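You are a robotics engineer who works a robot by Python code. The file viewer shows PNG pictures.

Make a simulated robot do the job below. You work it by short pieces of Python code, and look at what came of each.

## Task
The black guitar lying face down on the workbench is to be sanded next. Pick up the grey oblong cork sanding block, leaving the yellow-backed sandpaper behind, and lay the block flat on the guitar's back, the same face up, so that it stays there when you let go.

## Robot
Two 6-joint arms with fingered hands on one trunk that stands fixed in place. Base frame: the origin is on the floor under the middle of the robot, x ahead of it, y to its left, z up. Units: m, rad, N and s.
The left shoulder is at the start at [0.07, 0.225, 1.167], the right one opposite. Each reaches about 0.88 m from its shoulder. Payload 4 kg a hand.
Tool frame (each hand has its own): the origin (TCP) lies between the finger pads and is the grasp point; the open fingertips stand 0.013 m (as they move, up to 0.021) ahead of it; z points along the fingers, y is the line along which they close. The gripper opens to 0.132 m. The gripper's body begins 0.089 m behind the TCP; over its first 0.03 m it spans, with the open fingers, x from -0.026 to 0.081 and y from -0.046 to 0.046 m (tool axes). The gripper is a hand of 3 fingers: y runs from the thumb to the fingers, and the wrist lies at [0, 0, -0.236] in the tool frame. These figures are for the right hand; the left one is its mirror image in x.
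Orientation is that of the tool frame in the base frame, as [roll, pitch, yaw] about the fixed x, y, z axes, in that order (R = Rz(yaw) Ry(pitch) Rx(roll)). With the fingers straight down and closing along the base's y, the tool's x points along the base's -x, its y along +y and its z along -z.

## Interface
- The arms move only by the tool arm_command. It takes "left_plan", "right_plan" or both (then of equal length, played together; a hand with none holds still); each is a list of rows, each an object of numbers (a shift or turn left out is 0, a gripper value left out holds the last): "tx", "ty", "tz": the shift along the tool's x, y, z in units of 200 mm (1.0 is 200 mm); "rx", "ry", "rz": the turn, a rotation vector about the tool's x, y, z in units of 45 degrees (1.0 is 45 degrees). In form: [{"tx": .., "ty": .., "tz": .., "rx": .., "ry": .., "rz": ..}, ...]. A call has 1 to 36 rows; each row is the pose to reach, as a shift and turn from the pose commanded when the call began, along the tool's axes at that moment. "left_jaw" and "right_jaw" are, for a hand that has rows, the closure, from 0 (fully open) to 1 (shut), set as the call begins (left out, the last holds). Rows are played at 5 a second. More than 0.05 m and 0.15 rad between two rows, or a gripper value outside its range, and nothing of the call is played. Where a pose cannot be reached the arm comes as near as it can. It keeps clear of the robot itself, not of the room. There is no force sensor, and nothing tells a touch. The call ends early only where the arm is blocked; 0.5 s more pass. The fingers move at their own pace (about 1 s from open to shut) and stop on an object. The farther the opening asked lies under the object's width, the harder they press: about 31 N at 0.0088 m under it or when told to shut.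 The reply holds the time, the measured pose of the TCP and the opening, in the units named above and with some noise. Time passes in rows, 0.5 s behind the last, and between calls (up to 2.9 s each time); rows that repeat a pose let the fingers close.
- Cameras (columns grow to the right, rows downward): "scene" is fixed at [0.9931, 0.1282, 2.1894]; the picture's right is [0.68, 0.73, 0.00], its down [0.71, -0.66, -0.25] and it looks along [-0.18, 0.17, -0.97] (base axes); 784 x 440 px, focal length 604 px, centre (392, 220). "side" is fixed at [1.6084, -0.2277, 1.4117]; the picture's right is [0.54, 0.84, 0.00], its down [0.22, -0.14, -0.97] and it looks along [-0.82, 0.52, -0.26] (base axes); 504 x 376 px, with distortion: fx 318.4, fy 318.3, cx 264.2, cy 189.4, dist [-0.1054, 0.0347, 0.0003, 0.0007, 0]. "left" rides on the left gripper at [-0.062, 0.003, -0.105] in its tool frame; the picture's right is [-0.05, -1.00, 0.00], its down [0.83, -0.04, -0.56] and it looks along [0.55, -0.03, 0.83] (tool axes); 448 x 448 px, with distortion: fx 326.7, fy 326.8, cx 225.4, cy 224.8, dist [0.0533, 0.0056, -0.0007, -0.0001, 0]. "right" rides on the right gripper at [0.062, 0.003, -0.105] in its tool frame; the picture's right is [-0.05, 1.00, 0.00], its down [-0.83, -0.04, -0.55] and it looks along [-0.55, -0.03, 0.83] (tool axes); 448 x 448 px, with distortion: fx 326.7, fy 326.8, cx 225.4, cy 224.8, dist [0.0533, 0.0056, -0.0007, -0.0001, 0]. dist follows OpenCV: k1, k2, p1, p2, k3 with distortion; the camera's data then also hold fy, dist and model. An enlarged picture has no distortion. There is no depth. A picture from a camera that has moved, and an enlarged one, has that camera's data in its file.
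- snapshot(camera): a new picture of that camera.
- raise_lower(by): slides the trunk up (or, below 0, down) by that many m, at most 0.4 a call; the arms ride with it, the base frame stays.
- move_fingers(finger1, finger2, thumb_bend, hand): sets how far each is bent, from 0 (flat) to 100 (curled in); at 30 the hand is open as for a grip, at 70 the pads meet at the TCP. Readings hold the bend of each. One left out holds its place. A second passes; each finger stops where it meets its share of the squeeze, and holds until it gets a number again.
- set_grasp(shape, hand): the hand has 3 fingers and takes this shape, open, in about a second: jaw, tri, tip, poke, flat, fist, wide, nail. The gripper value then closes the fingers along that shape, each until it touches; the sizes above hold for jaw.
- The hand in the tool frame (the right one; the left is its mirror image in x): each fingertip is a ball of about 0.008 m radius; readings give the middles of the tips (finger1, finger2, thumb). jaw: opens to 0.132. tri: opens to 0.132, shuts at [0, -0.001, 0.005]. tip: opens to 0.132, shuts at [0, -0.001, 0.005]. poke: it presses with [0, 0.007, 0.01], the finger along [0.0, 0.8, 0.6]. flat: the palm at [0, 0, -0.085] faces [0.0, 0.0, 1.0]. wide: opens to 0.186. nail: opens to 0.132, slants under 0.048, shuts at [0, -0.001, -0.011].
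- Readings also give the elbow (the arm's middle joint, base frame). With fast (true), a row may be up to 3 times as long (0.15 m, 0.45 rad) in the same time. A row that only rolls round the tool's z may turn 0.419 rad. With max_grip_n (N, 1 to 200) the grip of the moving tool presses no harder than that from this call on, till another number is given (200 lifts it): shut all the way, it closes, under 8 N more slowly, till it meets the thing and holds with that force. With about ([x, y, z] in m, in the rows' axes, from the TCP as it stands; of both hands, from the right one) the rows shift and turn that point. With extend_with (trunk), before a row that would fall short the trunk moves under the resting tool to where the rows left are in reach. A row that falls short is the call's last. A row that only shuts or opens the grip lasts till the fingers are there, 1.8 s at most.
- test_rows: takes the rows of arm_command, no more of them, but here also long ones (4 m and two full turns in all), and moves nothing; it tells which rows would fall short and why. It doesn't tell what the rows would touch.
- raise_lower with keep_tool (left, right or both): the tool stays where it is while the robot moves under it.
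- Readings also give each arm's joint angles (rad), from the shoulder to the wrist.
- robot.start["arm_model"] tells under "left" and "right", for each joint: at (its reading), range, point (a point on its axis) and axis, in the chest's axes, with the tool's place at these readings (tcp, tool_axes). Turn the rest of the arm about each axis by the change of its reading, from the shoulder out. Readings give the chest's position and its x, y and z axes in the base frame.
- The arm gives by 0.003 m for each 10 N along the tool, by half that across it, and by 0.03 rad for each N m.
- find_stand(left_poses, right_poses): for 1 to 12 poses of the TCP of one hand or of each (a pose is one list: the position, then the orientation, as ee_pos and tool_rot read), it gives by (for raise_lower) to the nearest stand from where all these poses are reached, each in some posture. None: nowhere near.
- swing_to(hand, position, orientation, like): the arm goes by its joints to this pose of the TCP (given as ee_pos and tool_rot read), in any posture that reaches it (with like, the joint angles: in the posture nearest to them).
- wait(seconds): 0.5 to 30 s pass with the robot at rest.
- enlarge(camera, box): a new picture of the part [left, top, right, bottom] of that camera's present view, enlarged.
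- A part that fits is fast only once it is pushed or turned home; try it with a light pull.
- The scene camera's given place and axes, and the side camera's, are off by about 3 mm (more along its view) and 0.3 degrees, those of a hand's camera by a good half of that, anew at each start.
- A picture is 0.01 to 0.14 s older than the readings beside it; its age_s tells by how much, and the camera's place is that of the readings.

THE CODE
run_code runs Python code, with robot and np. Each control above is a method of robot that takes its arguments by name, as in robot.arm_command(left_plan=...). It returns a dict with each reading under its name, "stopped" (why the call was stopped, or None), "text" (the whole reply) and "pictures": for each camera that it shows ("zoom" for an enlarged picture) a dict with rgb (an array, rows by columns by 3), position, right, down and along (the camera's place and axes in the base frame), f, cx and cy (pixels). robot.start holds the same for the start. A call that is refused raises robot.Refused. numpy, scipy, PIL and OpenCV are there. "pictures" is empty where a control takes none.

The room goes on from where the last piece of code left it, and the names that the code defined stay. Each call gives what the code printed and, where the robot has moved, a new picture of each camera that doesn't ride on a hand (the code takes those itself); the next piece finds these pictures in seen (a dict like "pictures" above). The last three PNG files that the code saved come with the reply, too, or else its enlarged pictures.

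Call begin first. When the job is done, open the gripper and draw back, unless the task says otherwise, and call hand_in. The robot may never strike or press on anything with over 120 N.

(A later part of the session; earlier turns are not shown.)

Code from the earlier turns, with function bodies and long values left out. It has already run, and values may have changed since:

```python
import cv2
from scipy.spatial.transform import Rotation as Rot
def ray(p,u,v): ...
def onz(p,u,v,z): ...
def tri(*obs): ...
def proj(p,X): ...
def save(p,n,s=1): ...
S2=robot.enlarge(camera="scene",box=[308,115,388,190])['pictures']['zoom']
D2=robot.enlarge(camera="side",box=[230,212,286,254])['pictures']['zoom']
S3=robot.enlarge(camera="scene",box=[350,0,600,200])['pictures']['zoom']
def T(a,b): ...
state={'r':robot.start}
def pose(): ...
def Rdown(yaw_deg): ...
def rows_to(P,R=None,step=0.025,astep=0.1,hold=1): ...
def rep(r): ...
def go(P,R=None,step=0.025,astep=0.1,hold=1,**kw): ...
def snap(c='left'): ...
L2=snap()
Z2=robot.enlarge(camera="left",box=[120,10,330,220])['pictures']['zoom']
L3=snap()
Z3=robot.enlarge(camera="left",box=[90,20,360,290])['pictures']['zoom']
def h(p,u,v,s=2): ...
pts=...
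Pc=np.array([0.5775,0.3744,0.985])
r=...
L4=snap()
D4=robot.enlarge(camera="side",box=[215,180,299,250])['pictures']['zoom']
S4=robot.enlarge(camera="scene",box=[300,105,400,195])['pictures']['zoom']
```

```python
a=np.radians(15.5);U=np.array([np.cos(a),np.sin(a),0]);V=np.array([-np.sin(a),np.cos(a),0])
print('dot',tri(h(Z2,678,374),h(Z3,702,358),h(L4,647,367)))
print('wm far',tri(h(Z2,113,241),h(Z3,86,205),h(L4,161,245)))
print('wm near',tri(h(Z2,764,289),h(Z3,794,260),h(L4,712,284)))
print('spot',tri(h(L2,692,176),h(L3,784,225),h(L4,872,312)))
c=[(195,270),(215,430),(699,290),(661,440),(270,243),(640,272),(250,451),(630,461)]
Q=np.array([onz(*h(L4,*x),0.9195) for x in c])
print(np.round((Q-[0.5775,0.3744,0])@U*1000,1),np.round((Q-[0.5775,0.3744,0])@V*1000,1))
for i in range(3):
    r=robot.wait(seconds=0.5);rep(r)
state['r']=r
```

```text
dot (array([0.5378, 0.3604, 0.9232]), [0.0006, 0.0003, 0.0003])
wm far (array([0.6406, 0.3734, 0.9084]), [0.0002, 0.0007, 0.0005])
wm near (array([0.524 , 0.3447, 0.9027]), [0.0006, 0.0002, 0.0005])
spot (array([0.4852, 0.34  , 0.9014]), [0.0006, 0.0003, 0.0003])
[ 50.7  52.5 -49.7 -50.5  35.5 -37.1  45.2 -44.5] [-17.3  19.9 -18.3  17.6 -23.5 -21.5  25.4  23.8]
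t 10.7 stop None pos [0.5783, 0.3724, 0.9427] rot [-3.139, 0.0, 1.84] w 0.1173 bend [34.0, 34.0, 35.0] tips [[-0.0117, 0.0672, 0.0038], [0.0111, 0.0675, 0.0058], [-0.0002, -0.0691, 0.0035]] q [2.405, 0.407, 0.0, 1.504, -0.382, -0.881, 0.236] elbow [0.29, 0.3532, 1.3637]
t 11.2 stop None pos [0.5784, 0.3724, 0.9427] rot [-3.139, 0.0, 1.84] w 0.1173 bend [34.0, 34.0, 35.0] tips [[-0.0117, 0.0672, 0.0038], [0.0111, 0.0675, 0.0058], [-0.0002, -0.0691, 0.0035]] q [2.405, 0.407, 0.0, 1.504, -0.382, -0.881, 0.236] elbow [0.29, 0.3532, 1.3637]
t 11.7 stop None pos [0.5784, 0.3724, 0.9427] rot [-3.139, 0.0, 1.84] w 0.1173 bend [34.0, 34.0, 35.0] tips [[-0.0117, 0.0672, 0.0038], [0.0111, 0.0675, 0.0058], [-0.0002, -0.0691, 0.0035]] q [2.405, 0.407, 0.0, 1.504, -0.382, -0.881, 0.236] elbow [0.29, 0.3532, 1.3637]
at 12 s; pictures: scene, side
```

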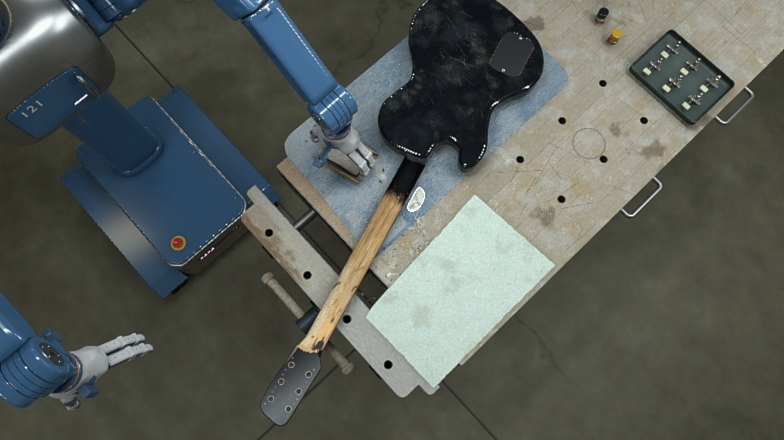

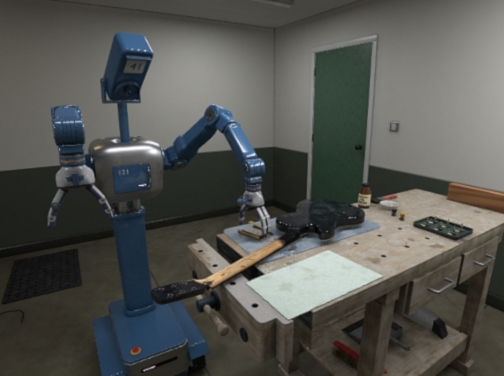

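```python
go([0.578,0.3748,0.9205],Rdown(15.2),step=0.006,hold=3)
L5=snap();save(L5,'a.png',2)
D5=robot.enlarge(camera="side",box=[230,207,286,249])['pictures']['zoom'];save(D5,'b.png',2)
```

```text
t 13.2 stop None pos [0.578, 0.375, 0.9201] rot [-3.139, 0.0, 1.84] w 0.1173 bend [34.0, 34.0, 35.0] tips [[-0.0117, 0.0672, 0.0038], [0.0111, 0.0675, 0.0058], [-0.0002, -0.0691, 0.0035]] q [2.36, 0.414, 0.0, 1.501, -0.386, -0.838, 0.232] elbow [0.3005, 0.3537, 1.3529]
at 13 s; pictures: scene, side, a.png, b.png
```

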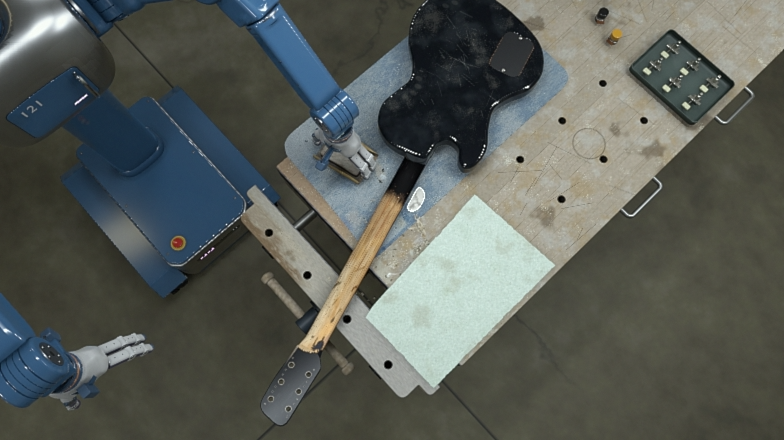

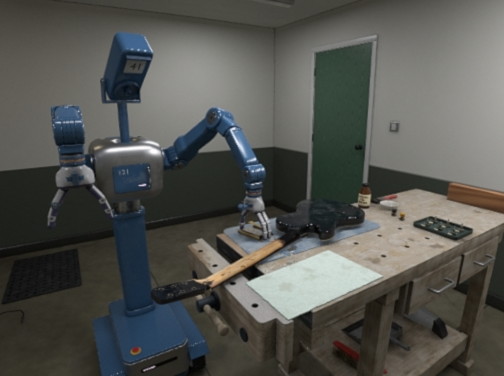

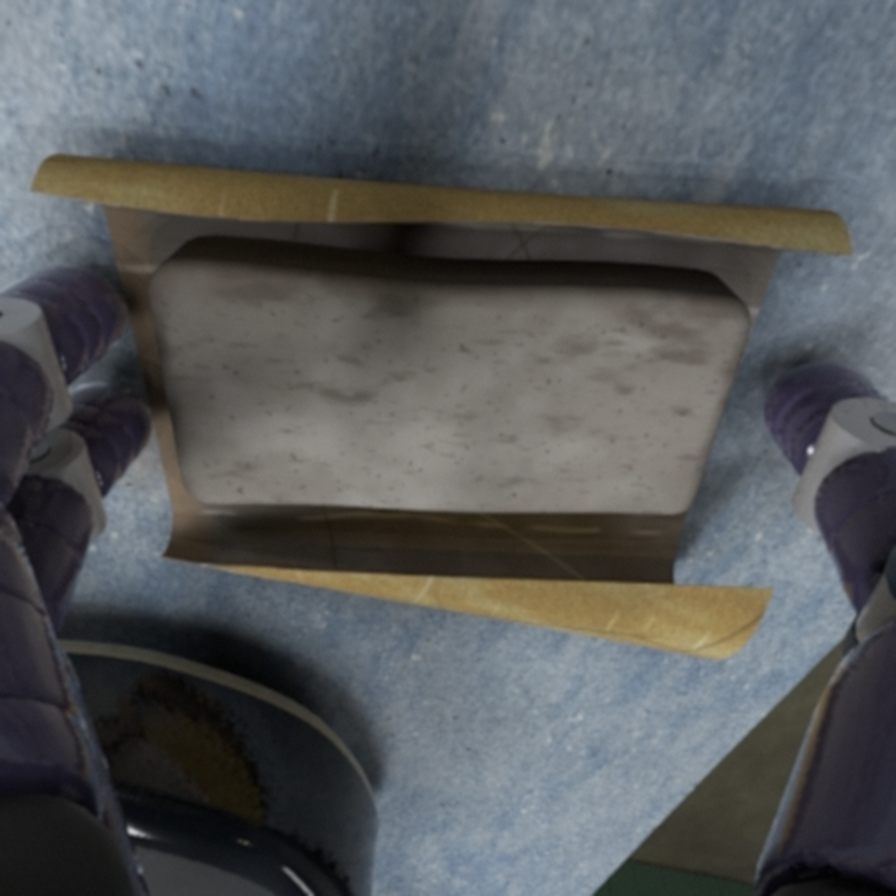

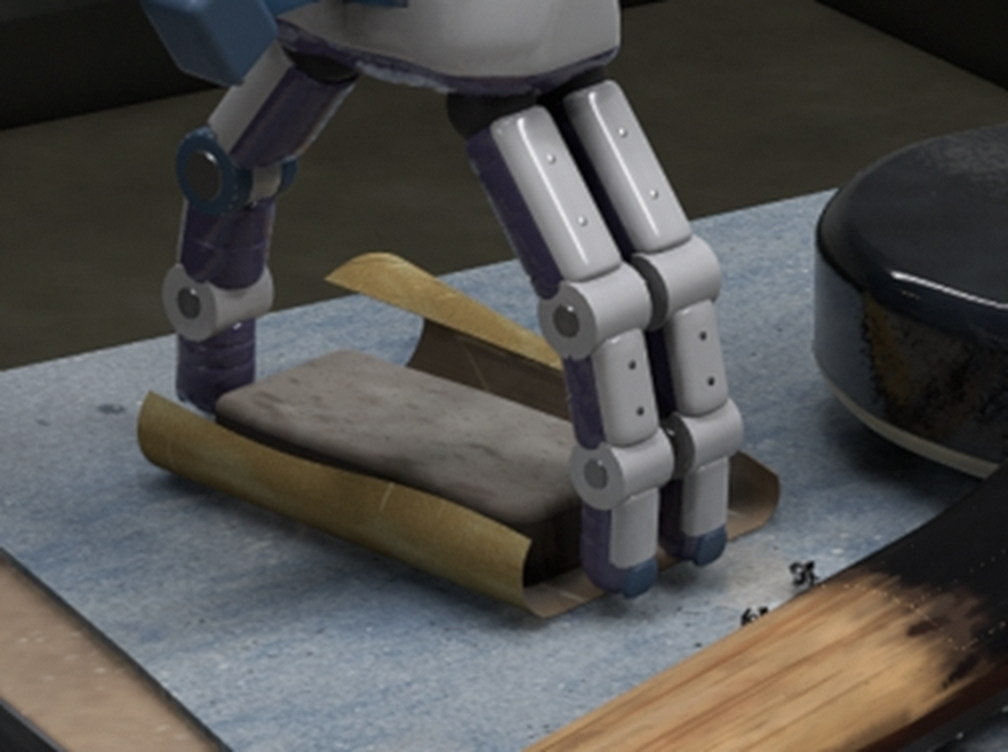

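```python
r=robot.arm_command(left_plan=[dict(ty=0.004,tz=0.003)]*3);state['r']=r;rep(r)
r=robot.arm_command(left_plan=[dict(tz=0)]*8,left_jaw=1.0,max_grip_n=10);state['r']=r;rep(r)
L6=snap();save(L6,'a.png',2)
D6=robot.enlarge(camera="side",box=[230,207,286,249])['pictures']['zoom'];save(D6,'b.png',2)
```

```text
t 13.9 stop None pos [0.5784, 0.3751, 0.9197] rot [-3.139, 0.0, 1.84] w 0.1173 bend [34.0, 34.0, 35.0] tips [[-0.0117, 0.0672, 0.0038], [0.0111, 0.0675, 0.0058], [-0.0002, -0.0691, 0.0035]] q [2.358, 0.414, 0.0, 1.499, -0.386, -0.838, 0.232] elbow [0.3001, 0.3526, 1.3562]
t 16.9 stop None pos [0.5783, 0.375, 0.9197] rot [-3.139, 0.0, 1.84] w 0.0896 bend [44.0, 44.0, 40.0] tips [[-0.0124, 0.0511, 0.0049], [0.012, 0.0519, 0.0049], [0.0003, -0.0623, 0.004]] q [2.358, 0.414, 0.0, 1.499, -0.386, -0.838, 0.232] elbow [0.3001, 0.3526, 1.3562]
at 17 s; pictures: scene, side, a.png, b.png
```

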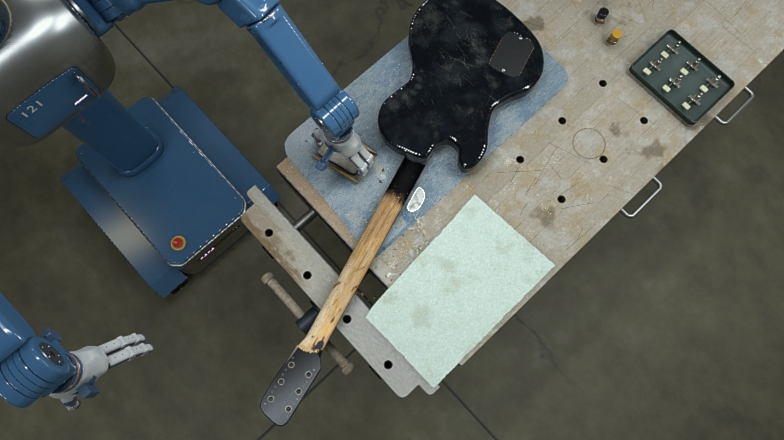

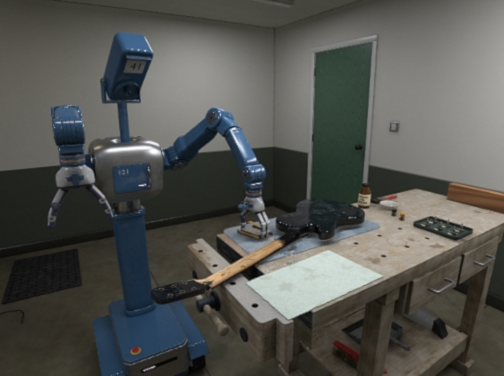

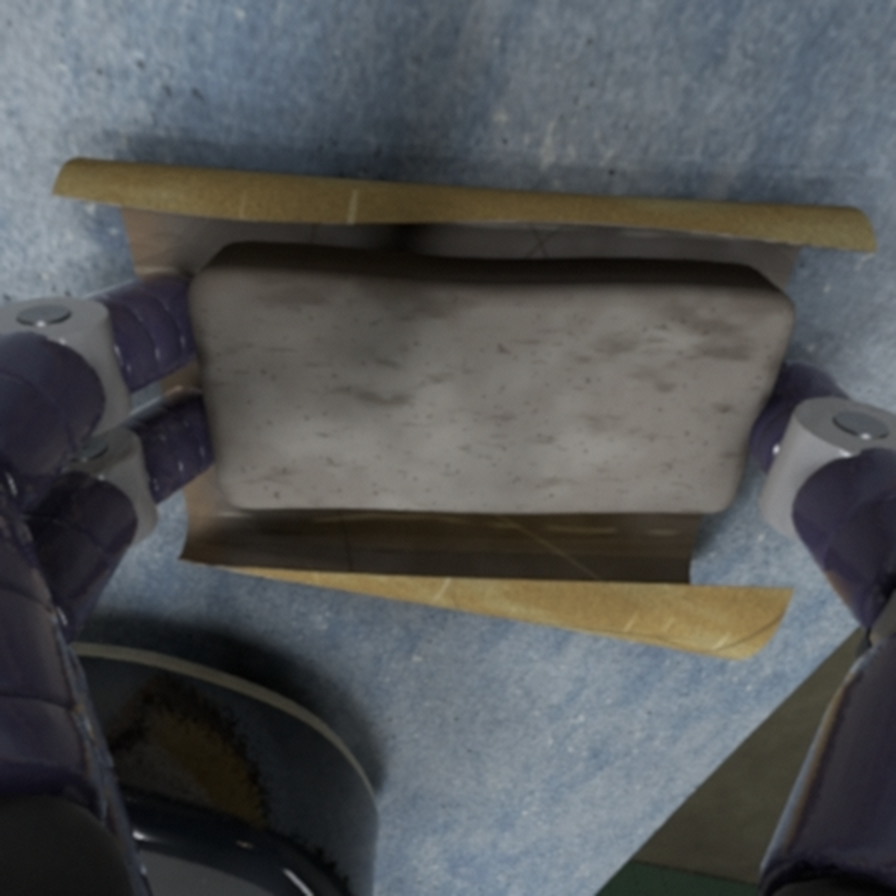

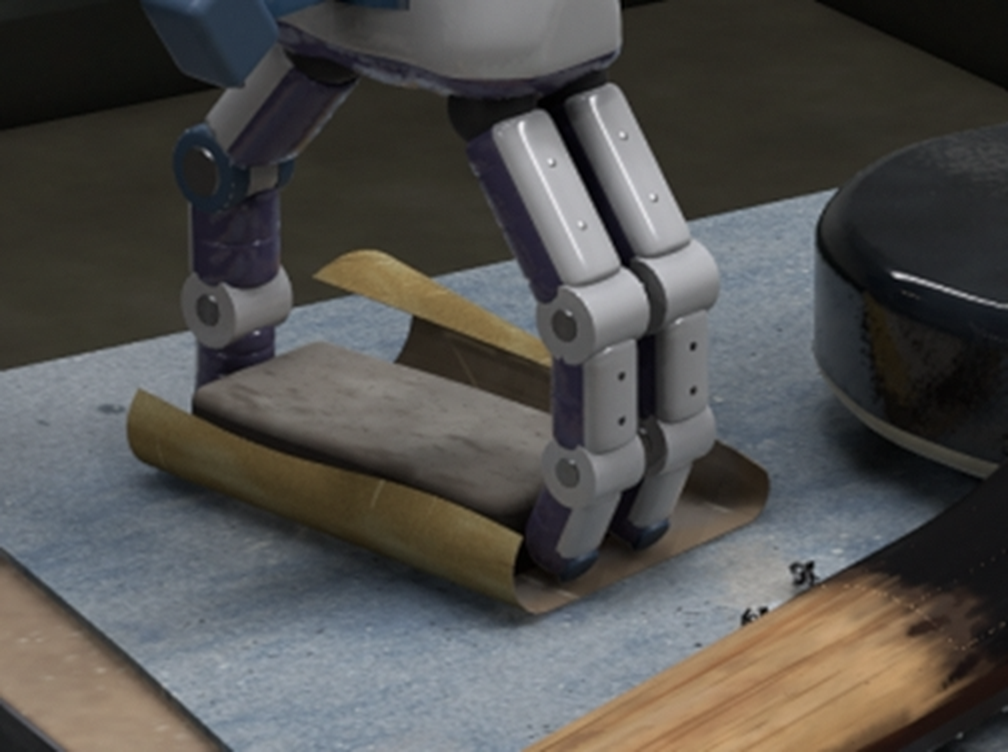

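```python
r=robot.arm_command(left_plan=[dict(tz=-0.004*i/0.2) for i in (1,2,3,4,5,5,5)]);state['r']=r;rep(r)
L7=snap();save(L7,'a.png',2)
D7=robot.enlarge(camera="side",box=[230,207,286,249])['pictures']['zoom'];save(D7,'b.png',2)
```

```text
t 18.4 stop None pos [0.5787, 0.3756, 0.9398] rot [-3.139, 0.0, 1.84] w 0.0896 bend [44.0, 44.0, 40.0] tips [[-0.0124, 0.0511, 0.0049], [0.012, 0.0519, 0.0049], [0.0003, -0.0623, 0.004]] q [2.398, 0.41, 0.0, 1.497, -0.384, -0.878, 0.232] elbow [0.2927, 0.3562, 1.3631]
at 18 s; pictures: scene, side, a.png, b.png
```

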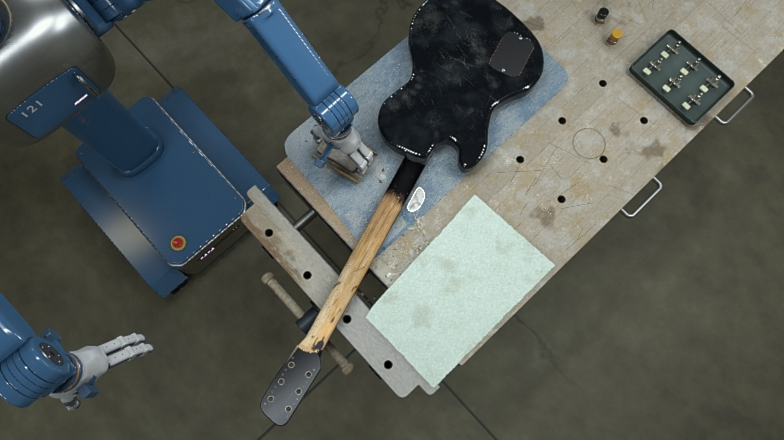

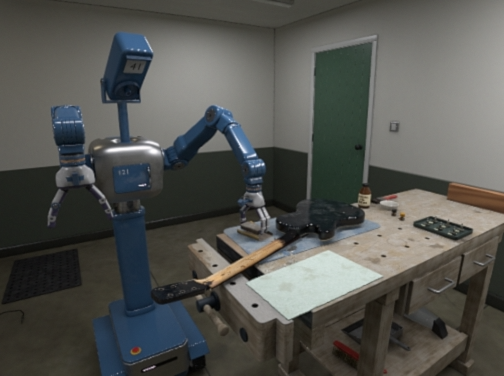

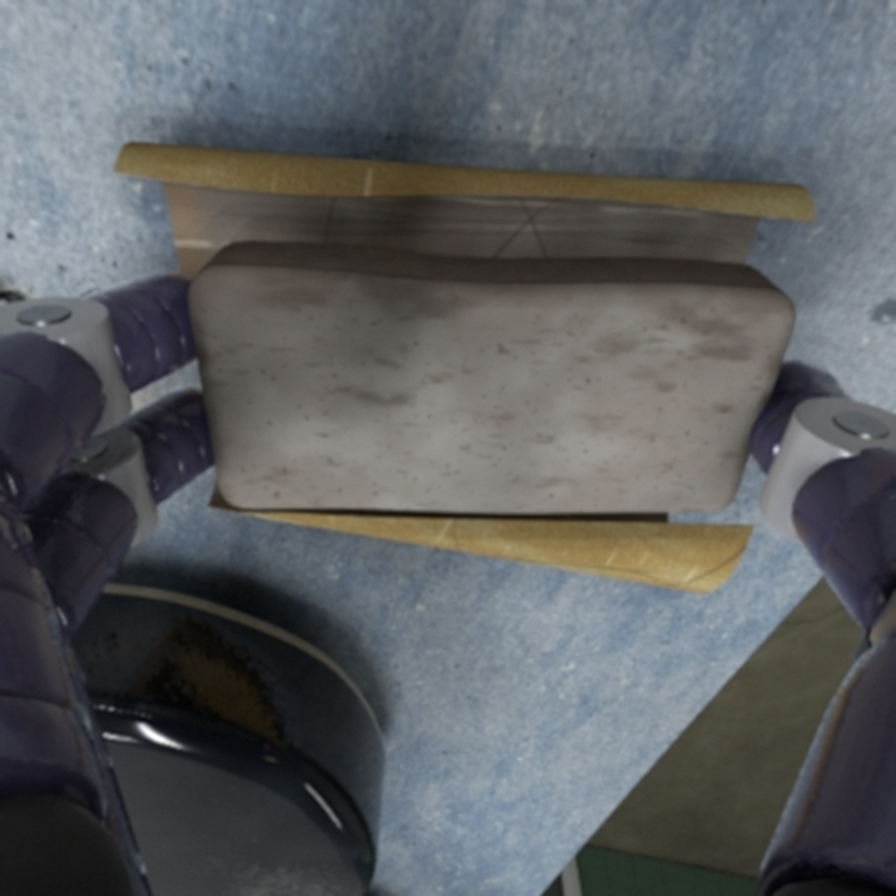

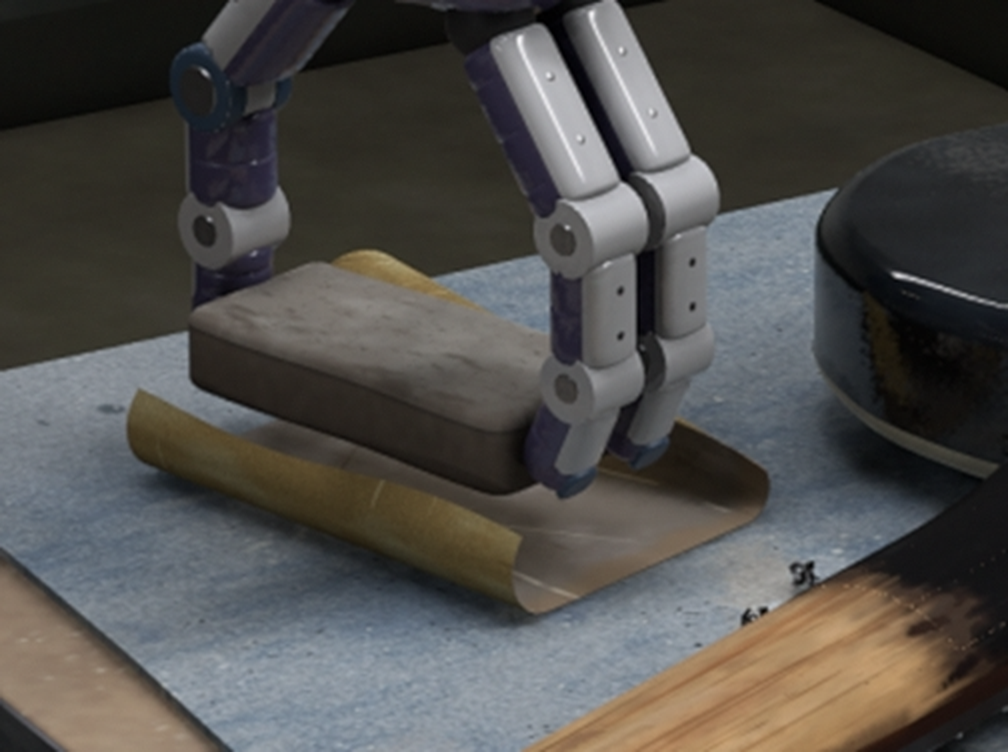

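```python
r=robot.arm_command(left_plan=[dict(tz=-0.01*i/0.2) for i in (1,2,3,4,5,6,7,7)]);state['r']=r;rep(r)
out=[(420,5),(385,50),(372,110),(382,200),(380,255),(355,285),(295,330),(270,380),(272,425),(300,475),(360,510),(420,523),(445,500),(465,470),(505,460),(535,490),(538,540),(560,556),(610,525),(626,470),(635,380),(660,345),(770,290),(812,220),(800,140),(740,65),(660,0)]
O=np.array([onz(*h(S3,u,v,1.5),0.952) for u,v in out])
print(O[:,:2])
sh=np.array([0.07,0.225])
print(np.linalg.norm(O[:,:2]-sh,axis=1))
for P in [(0.60,0.53),(0.61,0.55),(0.62,0.56),(0.62,0.58),(0.63,0.60),(0.62,0.68)]:
    t=robot.test_rows(left_plan=rows_to([P[0],P[1],1.01],Rdown(15.5))+rows_to([P[0],P[1],0.972],Rdown(15.5))[-1:])
    print(P,t['text'])
```

```text
t 20.2 stop None pos [0.577, 0.3747, 1.0105] rot [-3.141, 0.0, 1.837] w 0.0896 bend [44.0, 44.0, 40.0] tips [[-0.0124, 0.0511, 0.0049], [0.012, 0.0519, 0.0049], [0.0003, -0.0623, 0.004]] q [2.529, 0.401, 0.0, 1.477, -0.377, -1.028, 0.223] elbow [0.2653, 0.3513, 1.3914]
[[0.4284 0.7594]
 [0.4375 0.7166]
 [0.4655 0.6774]
 [0.5205 0.6346]
 [0.5496 0.605 ]
 [0.5542 0.5772]
 [0.5507 0.5247]
 [0.5659 0.4877]
 [0.5906 0.4666]
 [0.6293 0.456 ]
 [0.6743 0.468 ]
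 [0.7079 0.4906]
 [0.7076 0.5138]
 [0.7014 0.5381]
 [0.7145 0.5624]
 [0.7432 0.562 ]
 [0.7694 0.5389]
 [0.7871 0.5416]
 [0.7943 0.5808]
 [0.7744 0.6159]
 [0.7332 0.6662]
 [0.7268 0.6967]
 [0.7495 0.7801]
 [0.7329 0.8392]
 [0.6851 0.8777]
 [0.616  0.8897]
 [0.5415 0.8859]]
[0.6435 0.6138 0.6009 0.6089 0.6119 0.5987 0.5665 0.5612 0.5739 0.6051
 0.6514 0.691  0.6999 0.7048 0.7275 0.7528 0.7666 0.7839 0.807  0.8056
 0.7965 0.8086 0.8774 0.9037 0.8969 0.8603 0.8119]
(0.6, 0.53) every row is in reach
left fingertips at the last pose, as now bent (base frame): [[0.653, 0.533, 0.967], [0.647, 0.556, 0.967], [0.541, 0.514, 0.968]]
(0.61, 0.55) every row is in reach
left fingertips at the last pose, as now bent (base frame): [[0.663, 0.553, 0.967], [0.657, 0.576, 0.967], [0.551, 0.534, 0.968]]
(0.62, 0.56) left hand would fall short: row 8, 9 (row 8: the arm is stretched; short by 0.005 m and 0.0 rad; another posture of the arm reaches the last pose; with extend_with the robot looks for a place from which the rows are in reach)
left fingertips at the last pose, as now bent (base frame): [[0.673, 0.563, 0.967], [0.667, 0.586, 0.967], [0.561, 0.544, 0.968]]
(0.62, 0.58) left hand would fall short: row 9, 10, 11 (row 9: the arm is stretched; short by 0.021 m and 0.0 rad; no clear posture reaches the last pose from here; it does with the tool turned by [0.07, -0.244, 0.0] rad about the base axes; with extend_with the robot looks for a place from which the rows are in reach)
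left fingertips at the last pose, as now bent (base frame): [[0.673, 0.583, 0.967], [0.667, 0.606, 0.967], [0.561, 0.564, 0.968]]
(0.63, 0.6) left hand would fall short: row 9, 10, 11, 12 (row 9: the arm is stretched; short by 0.025 m and 0.0 rad; no clear posture reaches the last pose from here; it does with the tool turned by [0.454, -0.262, 0.0] rad about the base axes; with extend_with the robot looks for a place from which the rows are in reach)
left fingertips at the last pose, as now bent (base frame): [[0.683, 0.603, 0.967], [0.677, 0.626, 0.967], [0.571, 0.584, 0.968]]
(0.62, 0.68) left hand would fall short: row 9, 10, 11, 12, 13, 14, 15 (row 9: the arm is stretched; short by 0.011 m and 0.0 rad; no clear posture reaches the last pose from here; with extend_with the robot looks for a place from which the rows are in reach)
left fingertips at the last pose, as now bent (base frame): [[0.673, 0.683, 0.967], [0.667, 0.706, 0.967], [0.561, 0.664, 0.968]]
at 20 s; pictures: scene, side
```

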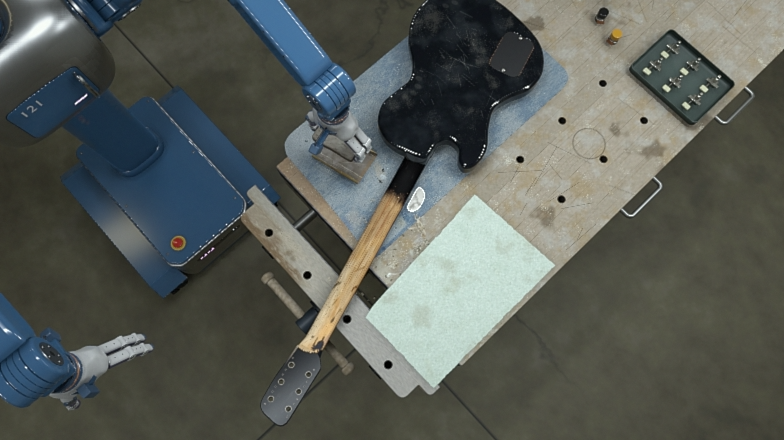

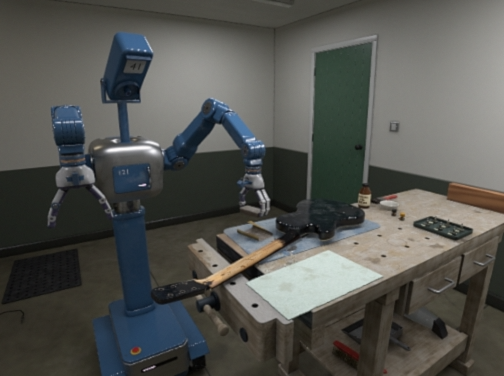

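```python
poly=(O[:,:2]*1000).astype(np.float32).reshape(-1,1,2)
def margin(c,yaw):
    a=np.radians(yaw);u=np.array([np.cos(a),np.sin(a)]);v=np.array([-u[1],u[0]])
    return min(cv2.pointPolygonTest(poly,tuple(map(float,(c+su*0.05*u+sv*0.0235*v)*1000)),True) for su in(-1,0,1) for sv in (-1,1))
for lim in (0.615,0.622,0.63):
    res=[]
    for yaw in range(-90,181,5):
        a=np.radians(yaw);u=np.array([np.cos(a),np.sin(a)])
        for x in np.arange(0.56,0.66,0.003):
            for y in np.arange(0.48,0.66,0.003):
                t=np.array([x,y])
                dd=np.linalg.norm(t-sh)
                if lim-0.004<dd<=lim: res.append((round(margin(t-0.0055*u,yaw),1),yaw,round(x,3),round(y,3)))
    res.sort(reverse=True);print(lim,res[:4],[q for q in res if q[1]>0][:3])
Dg=robot.enlarge(camera="side",box=[268,200,324,242])['pictures']['zoom'];save(Dg,'a.png',2)
Sg=robot.enlarge(camera="scene",box=[365,70,485,175])['pictures']['zoom'];save(Sg,'b.png',1.5)
save(snap(),'c.png',2)
```

```text
0.615 [(13.2, -85, np.float64(0.596), np.float64(0.543)), (12.6, -80, np.float64(0.599), np.float64(0.537)), (11.6, -80, np.float64(0.596), np.float64(0.543)), (11.5, -75, np.float64(0.605), np.float64(0.528))] [(8.5, 100, np.float64(0.593), np.float64(0.546)), (8.4, 135, np.float64(0.608), np.float64(0.522)), (8.2, 105, np.float64(0.599), np.float64(0.537))]
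0.622 [(19.9, -85, np.float64(0.602), np.float64(0.546)), (19.4, -85, np.float64(0.599), np.float64(0.552)), (18.8, -80, np.float64(0.605), np.float64(0.54)), (18.4, -80, np.float64(0.608), np.float64(0.537))] [(16.1, 100, np.float64(0.599), np.float64(0.552)), (14.8, 95, np.float64(0.599), np.float64(0.552)), (14.7, 100, np.float64(0.599), np.float64(0.549))]
0.63 [(27.7, -85, np.float64(0.608), np.float64(0.552)), (26.8, -80, np.float64(0.611), np.float64(0.546)), (26.1, -85, np.float64(0.605), np.float64(0.555)), (26.0, -85, np.float64(0.608), np.float64(0.549))] [(22.8, 100, np.float64(0.608), np.float64(0.552)), (22.5, 100, np.float64(0.605), np.float64(0.555)), (22.3, 95, np.float64(0.602), np.float64(0.561))]
at 20 s; pictures: a.png, b.png, c.png
```

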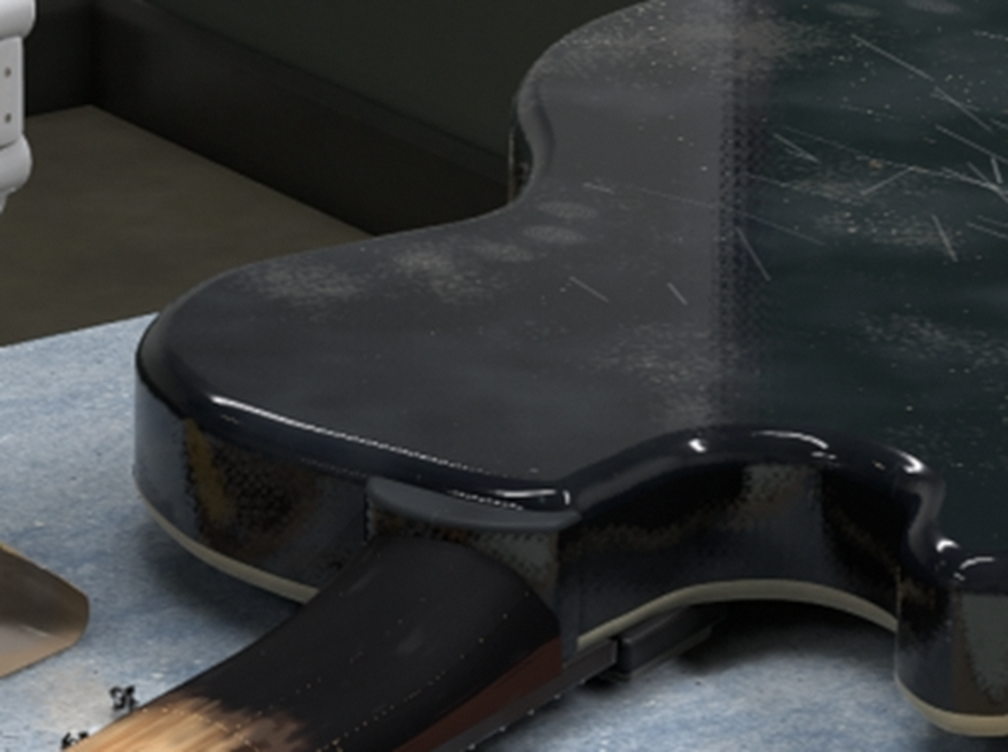

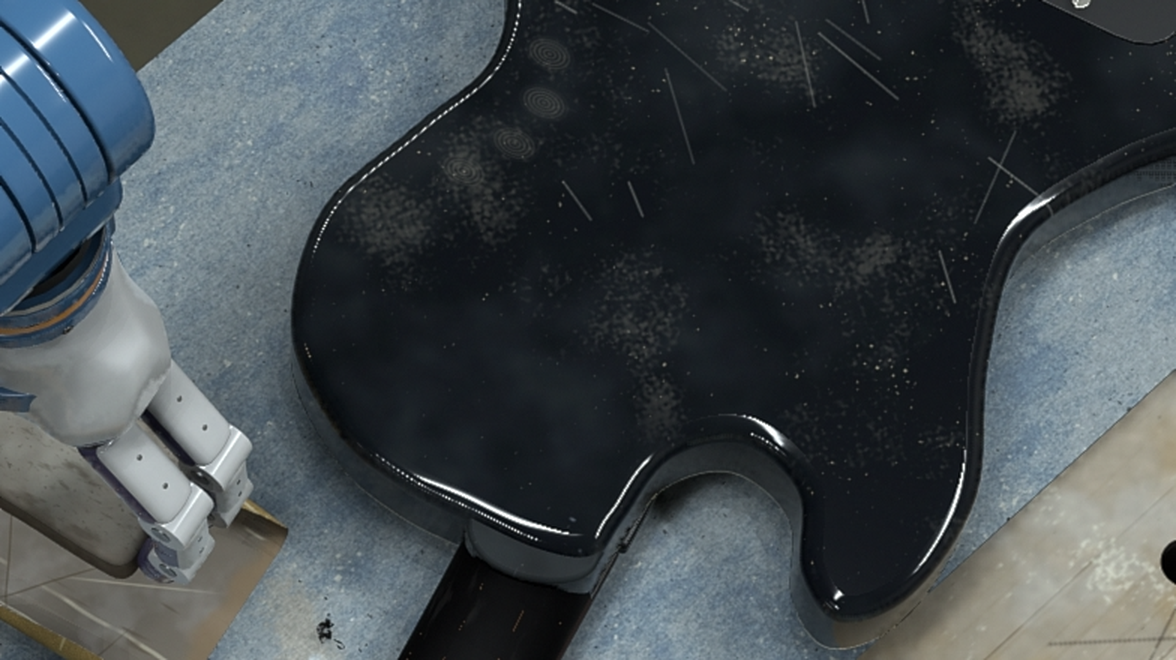

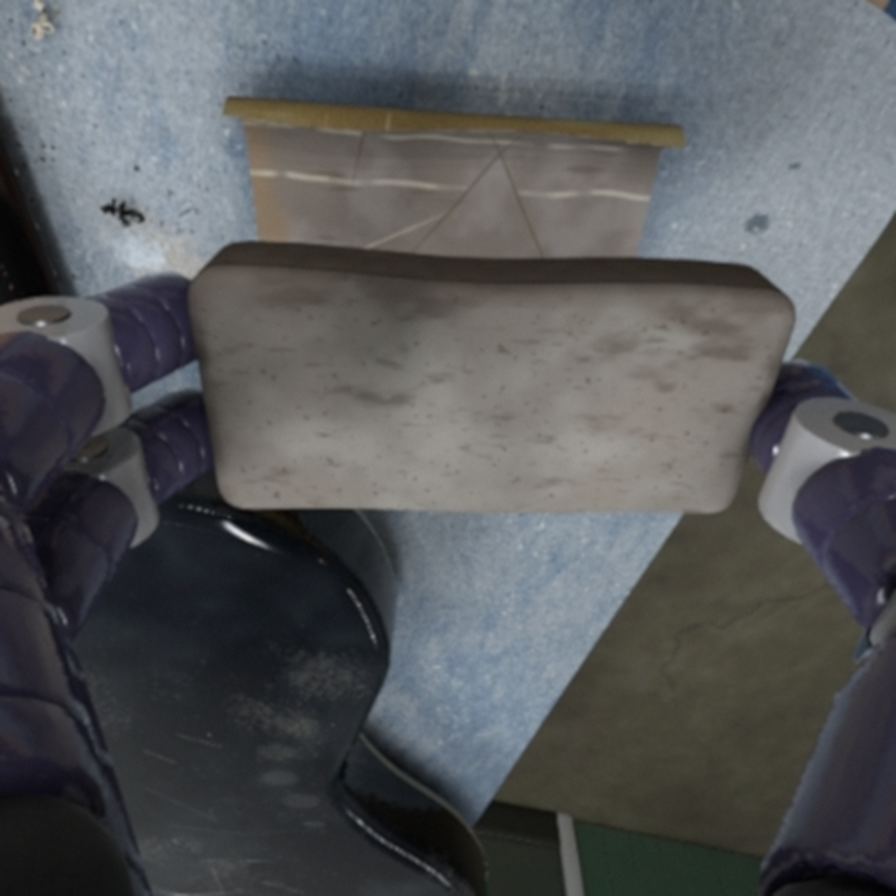

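```python
r=robot.raise_lower(by=0.045);state['r']=r;rep(r);print(r['chest position'],r['chest axes'])
for P,yaw in [((0.609,0.551),-85),((0.611,0.553),-85),((0.613,0.555),-85),((0.609,0.553),100)]:
    t=robot.test_rows(left_plan=rows_to([P[0],P[1],1.02],Rdown(yaw),astep=0.08)+rows_to([P[0],P[1],0.97],Rdown(yaw))[-1:])
    print(P,t['text'])
```

```text
t 21.4 stop None pos [0.5788, 0.3738, 1.0537] rot [-3.139, 0.0, 1.837] w 0.0896 bend [44.0, 44.0, 40.0] tips [[-0.0124, 0.0511, 0.0049], [0.012, 0.0519, 0.0049], [0.0003, -0.0623, 0.004]] q [2.532, 0.405, 0.0, 1.477, -0.377, -1.031, 0.223] elbow [0.2617, 0.3544, 1.4375]
[0.0243, -0.0002, 1.2088] [[0.9998, 0.0, -0.0196], [0.0, 1.0, -0.0001], [0.0196, 0.0001, 0.9998]]
(0.609, 0.551) every row is in reach
left fingertips at the last pose, as now bent (base frame): [[0.6, 0.5, 0.967], [0.624, 0.502, 0.967], [0.602, 0.614, 0.968]]
(0.611, 0.553) every row is in reach
left fingertips at the last pose, as now bent (base frame): [[0.602, 0.502, 0.967], [0.626, 0.504, 0.967], [0.604, 0.616, 0.968]]
(0.613, 0.555) every row is in reach
left fingertips at the last pose, as now bent (base frame): [[0.604, 0.504, 0.967], [0.628, 0.506, 0.967], [0.606, 0.618, 0.968]]
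(0.609, 0.553) every row is in reach
left fingertips at the last pose, as now bent (base frame): [[0.61, 0.606, 0.967], [0.587, 0.602, 0.967], [0.618, 0.493, 0.968]]
at 21 s; pictures: scene, side
```

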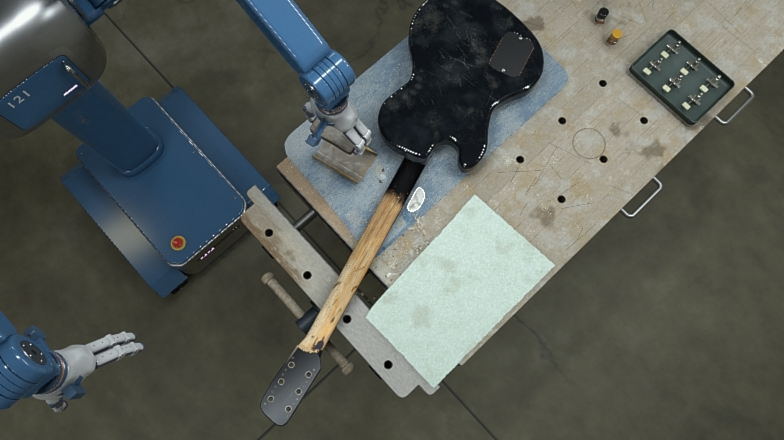

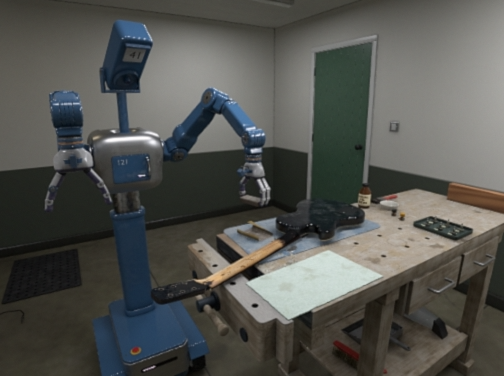

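```python
La=snap()
go([0.611,0.553,1.03],Rdown(-85),astep=0.07,hold=3)
L8=snap();save(L8,'a.png',2)
D8=robot.enlarge(camera="side",box=[262,178,334,232])['pictures']['zoom'];save(D8,'b.png',2)
save(La,'c.png',2)
```

```text
t 27.2 stop None pos [0.6093, 0.5534, 1.0319] rot [3.136, 0.005, 0.089] w 0.0896 bend [44.0, 44.0, 40.0] tips [[-0.0124, 0.0511, 0.0049], [0.012, 0.0519, 0.0049], [0.0003, -0.0623, 0.004]] q [2.159, 0.614, 0.0, 0.763, -0.325, -1.309, -1.93] elbow [0.3063, 0.409, 1.3316]
at 27 s; pictures: scene, side, a.png, b.png, c.png
```

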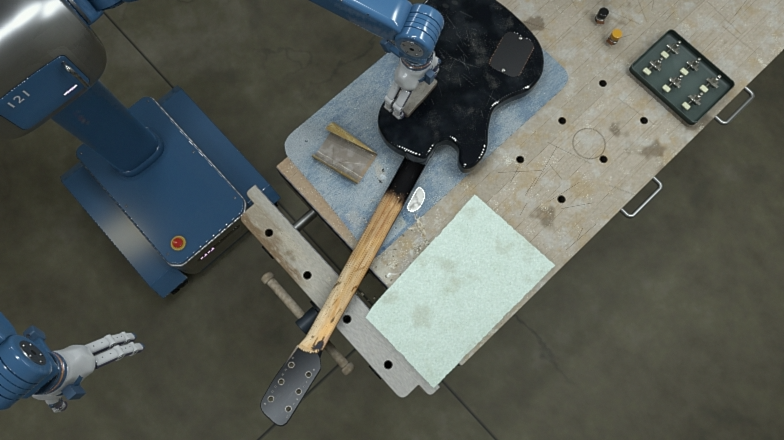

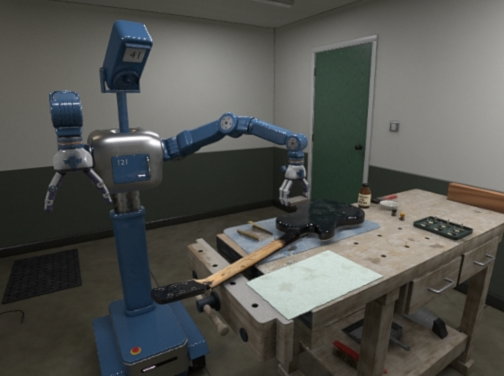

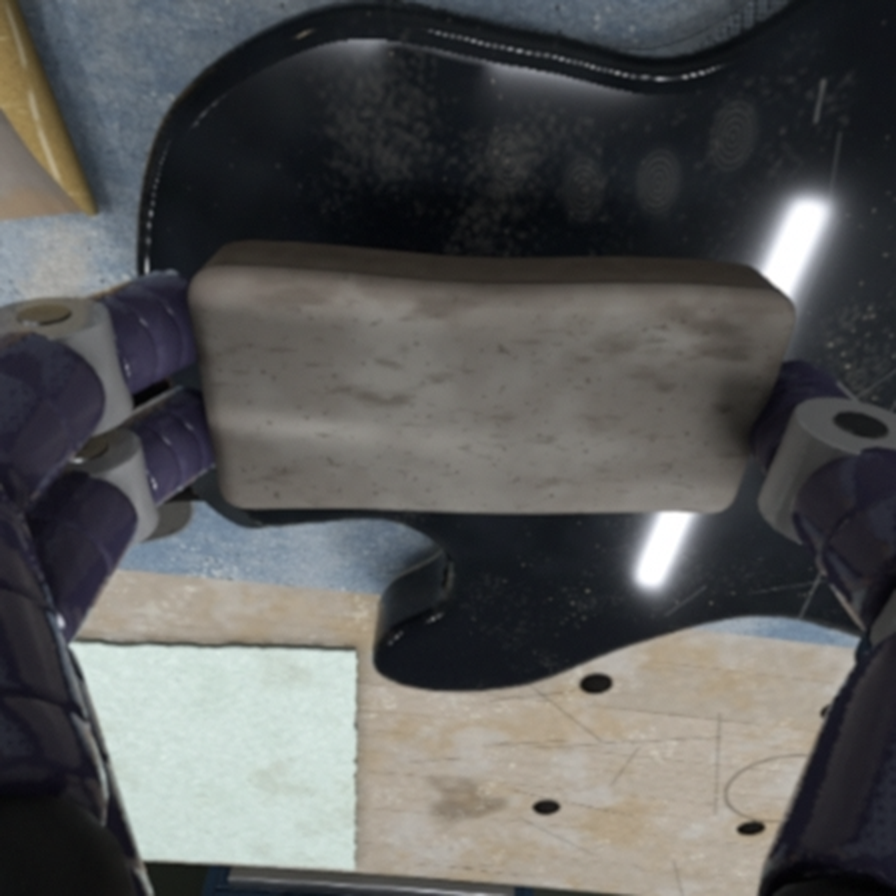

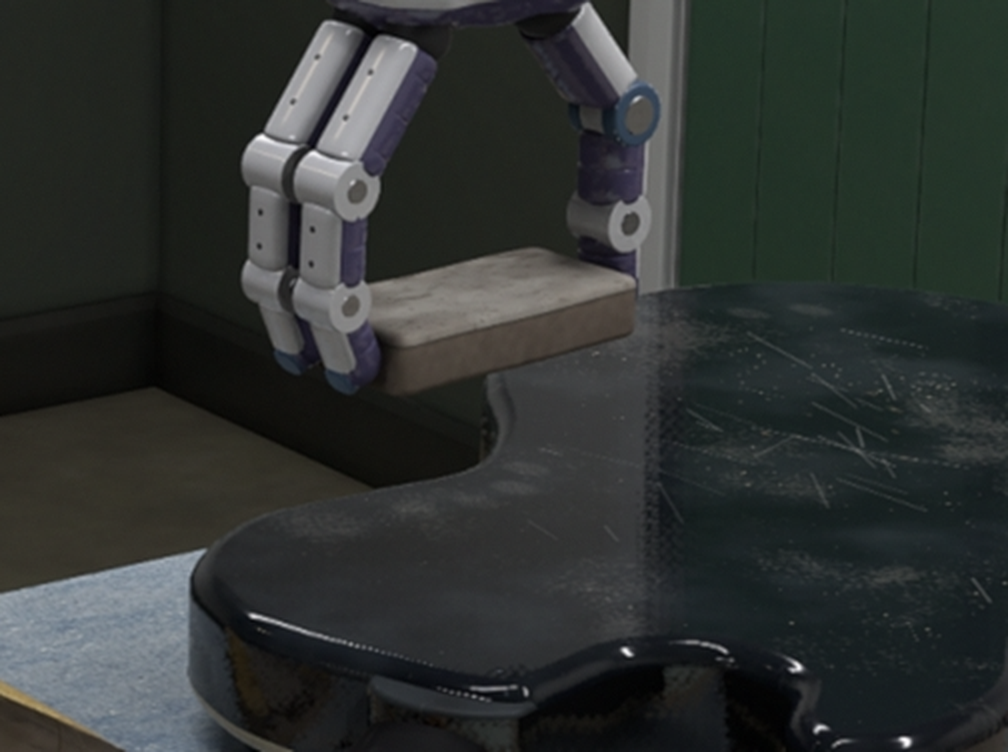

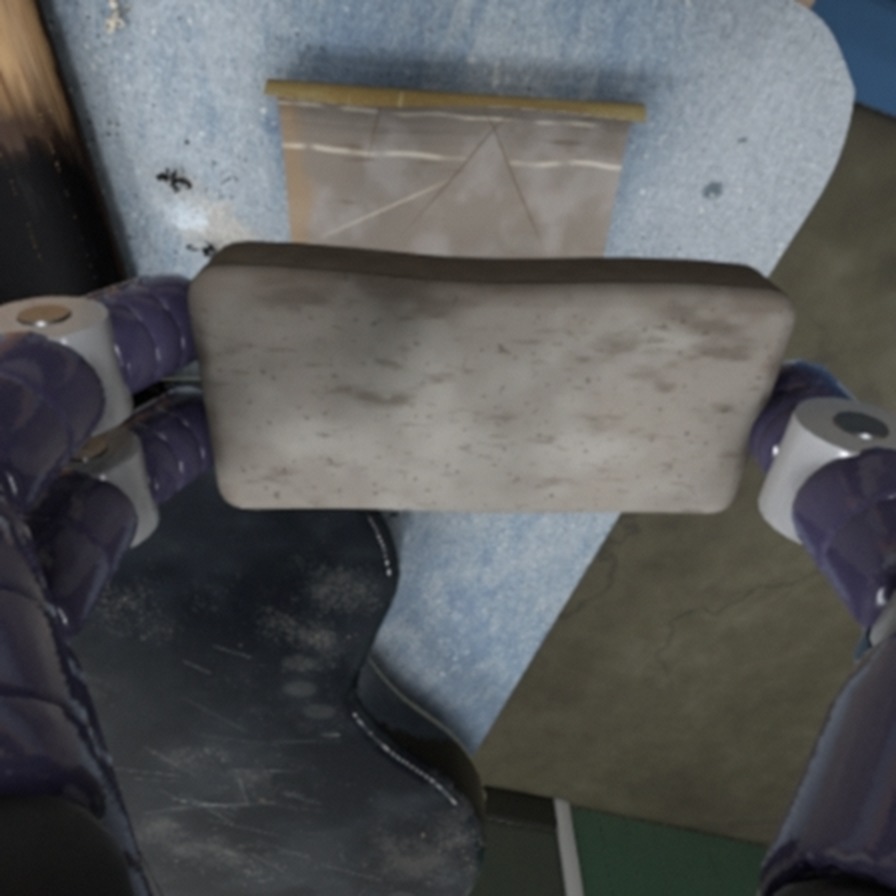

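```python
M=[[(L8,733,135),(La,319,711),(L2,329,667),(Dg,568,210),(Sg,549,54,1.5)],
[(L8,659,180),(La,299,689),(L2,309,645),(Dg,553,234),(Sg,544,103,1.5)],
[(L8,582,188),(La,297,663),(L2,306,621),(Dg,505,251),(Sg,514,143,1.5)]]
for o in M:
    ob=[h(*x) for x in o]
    print('hand',tri(*ob[:3]),'\n  hand+side',tri(*ob[:4]),'\n fixed',tri(*ob[3:]))
# block bottom relative to TCP: side view
for D,c,rr in ((D7,[(192,383),(500,494)],None),(D8,[(400,394),(633,334)],None)):
    pass
p,R=pose()
# predicted bottom corners if bottom is 0.017 under TCP
for tz in (0.015,0.017,0.019):
    print(tz,[np.round(proj(D8,p+R@np.array([0.0225,y,tz]))*2) for y in (0.041,-0.053)])
```

```text
hand (array([0.5642, 0.6193, 0.9534]), [0.0008, 0.0007, 0.0013]) 
  hand+side (array([0.5643, 0.6201, 0.9531]), [0.0012, 0.0007, 0.0012, 0.0013]) 
 fixed (array([0.5656, 0.6159, 0.9547]), [0.0036, 0.0036])
hand (array([0.5773, 0.6047, 0.9536]), [0.0017, 0.0008, 0.002]) 
  hand+side (array([0.5775, 0.6052, 0.9536]), [0.0019, 0.0006, 0.0019, 0.0011]) 
 fixed (array([0.5782, 0.6012, 0.9549]), [0.0035, 0.0035])
hand (array([0.5821, 0.5852, 0.9545]), [0.0021, 0.0005, 0.0024]) 
  hand+side (array([0.5824, 0.586 , 0.9542]), [0.0026, 0.0006, 0.0021, 0.0014]) 
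 fixed (array([0.5824, 0.5828, 0.9552]), [0.0038, 0.0038])
0.015 [array([395., 393.]), array([626., 336.])]
0.017 [array([394., 399.]), array([626., 343.])]
0.019 [array([394., 406.]), array([625., 349.])]
at 27 s; pictures: none, as the robot has not moved
```

```python
Rg=Rot.from_euler('xyz',[-3.140,0.0,np.radians(5)]).as_matrix()
go([0.612,0.554,0.990],Rg,step=0.008,hold=3)
go([0.612,0.554,0.977],Rg,step=0.004,hold=3)
L9=snap();save(L9,'a.png',2)
D9=robot.enlarge(camera="side",box=[268,192,324,234])['pictures']['zoom'];save(D9,'b.png',2)
S9=robot.enlarge(camera="scene",box=[365,60,485,165])['pictures']['zoom'];save(S9,'c.png',1.5)
```

```text
t 29.1 stop None pos [0.6112, 0.5548, 0.9903] rot [-3.135, 0.004, 0.087] w 0.0896 bend [44.0, 44.0, 40.0] tips [[-0.0124, 0.0511, 0.0049], [0.012, 0.0519, 0.0049], [0.0003, -0.0623, 0.004]] q [2.079, 0.614, 0.0, 0.764, -0.297, -1.229, -1.939] elbow [0.3146, 0.4057, 1.3106]
t 30.6 stop None pos [0.6136, 0.5562, 0.9779] rot [3.141, -0.009, 0.09] w 0.0896 bend [44.0, 44.0, 40.0] tips [[-0.0124, 0.0511, 0.0049], [0.012, 0.0519, 0.0049], [0.0003, -0.0623, 0.004]] q [2.07, 0.62, 0.0, 0.789, -0.29, -1.189, -1.937] elbow [0.3155, 0.4125, 1.3069]
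at 31 s; pictures: scene, side, a.png, b.png, c.png
```

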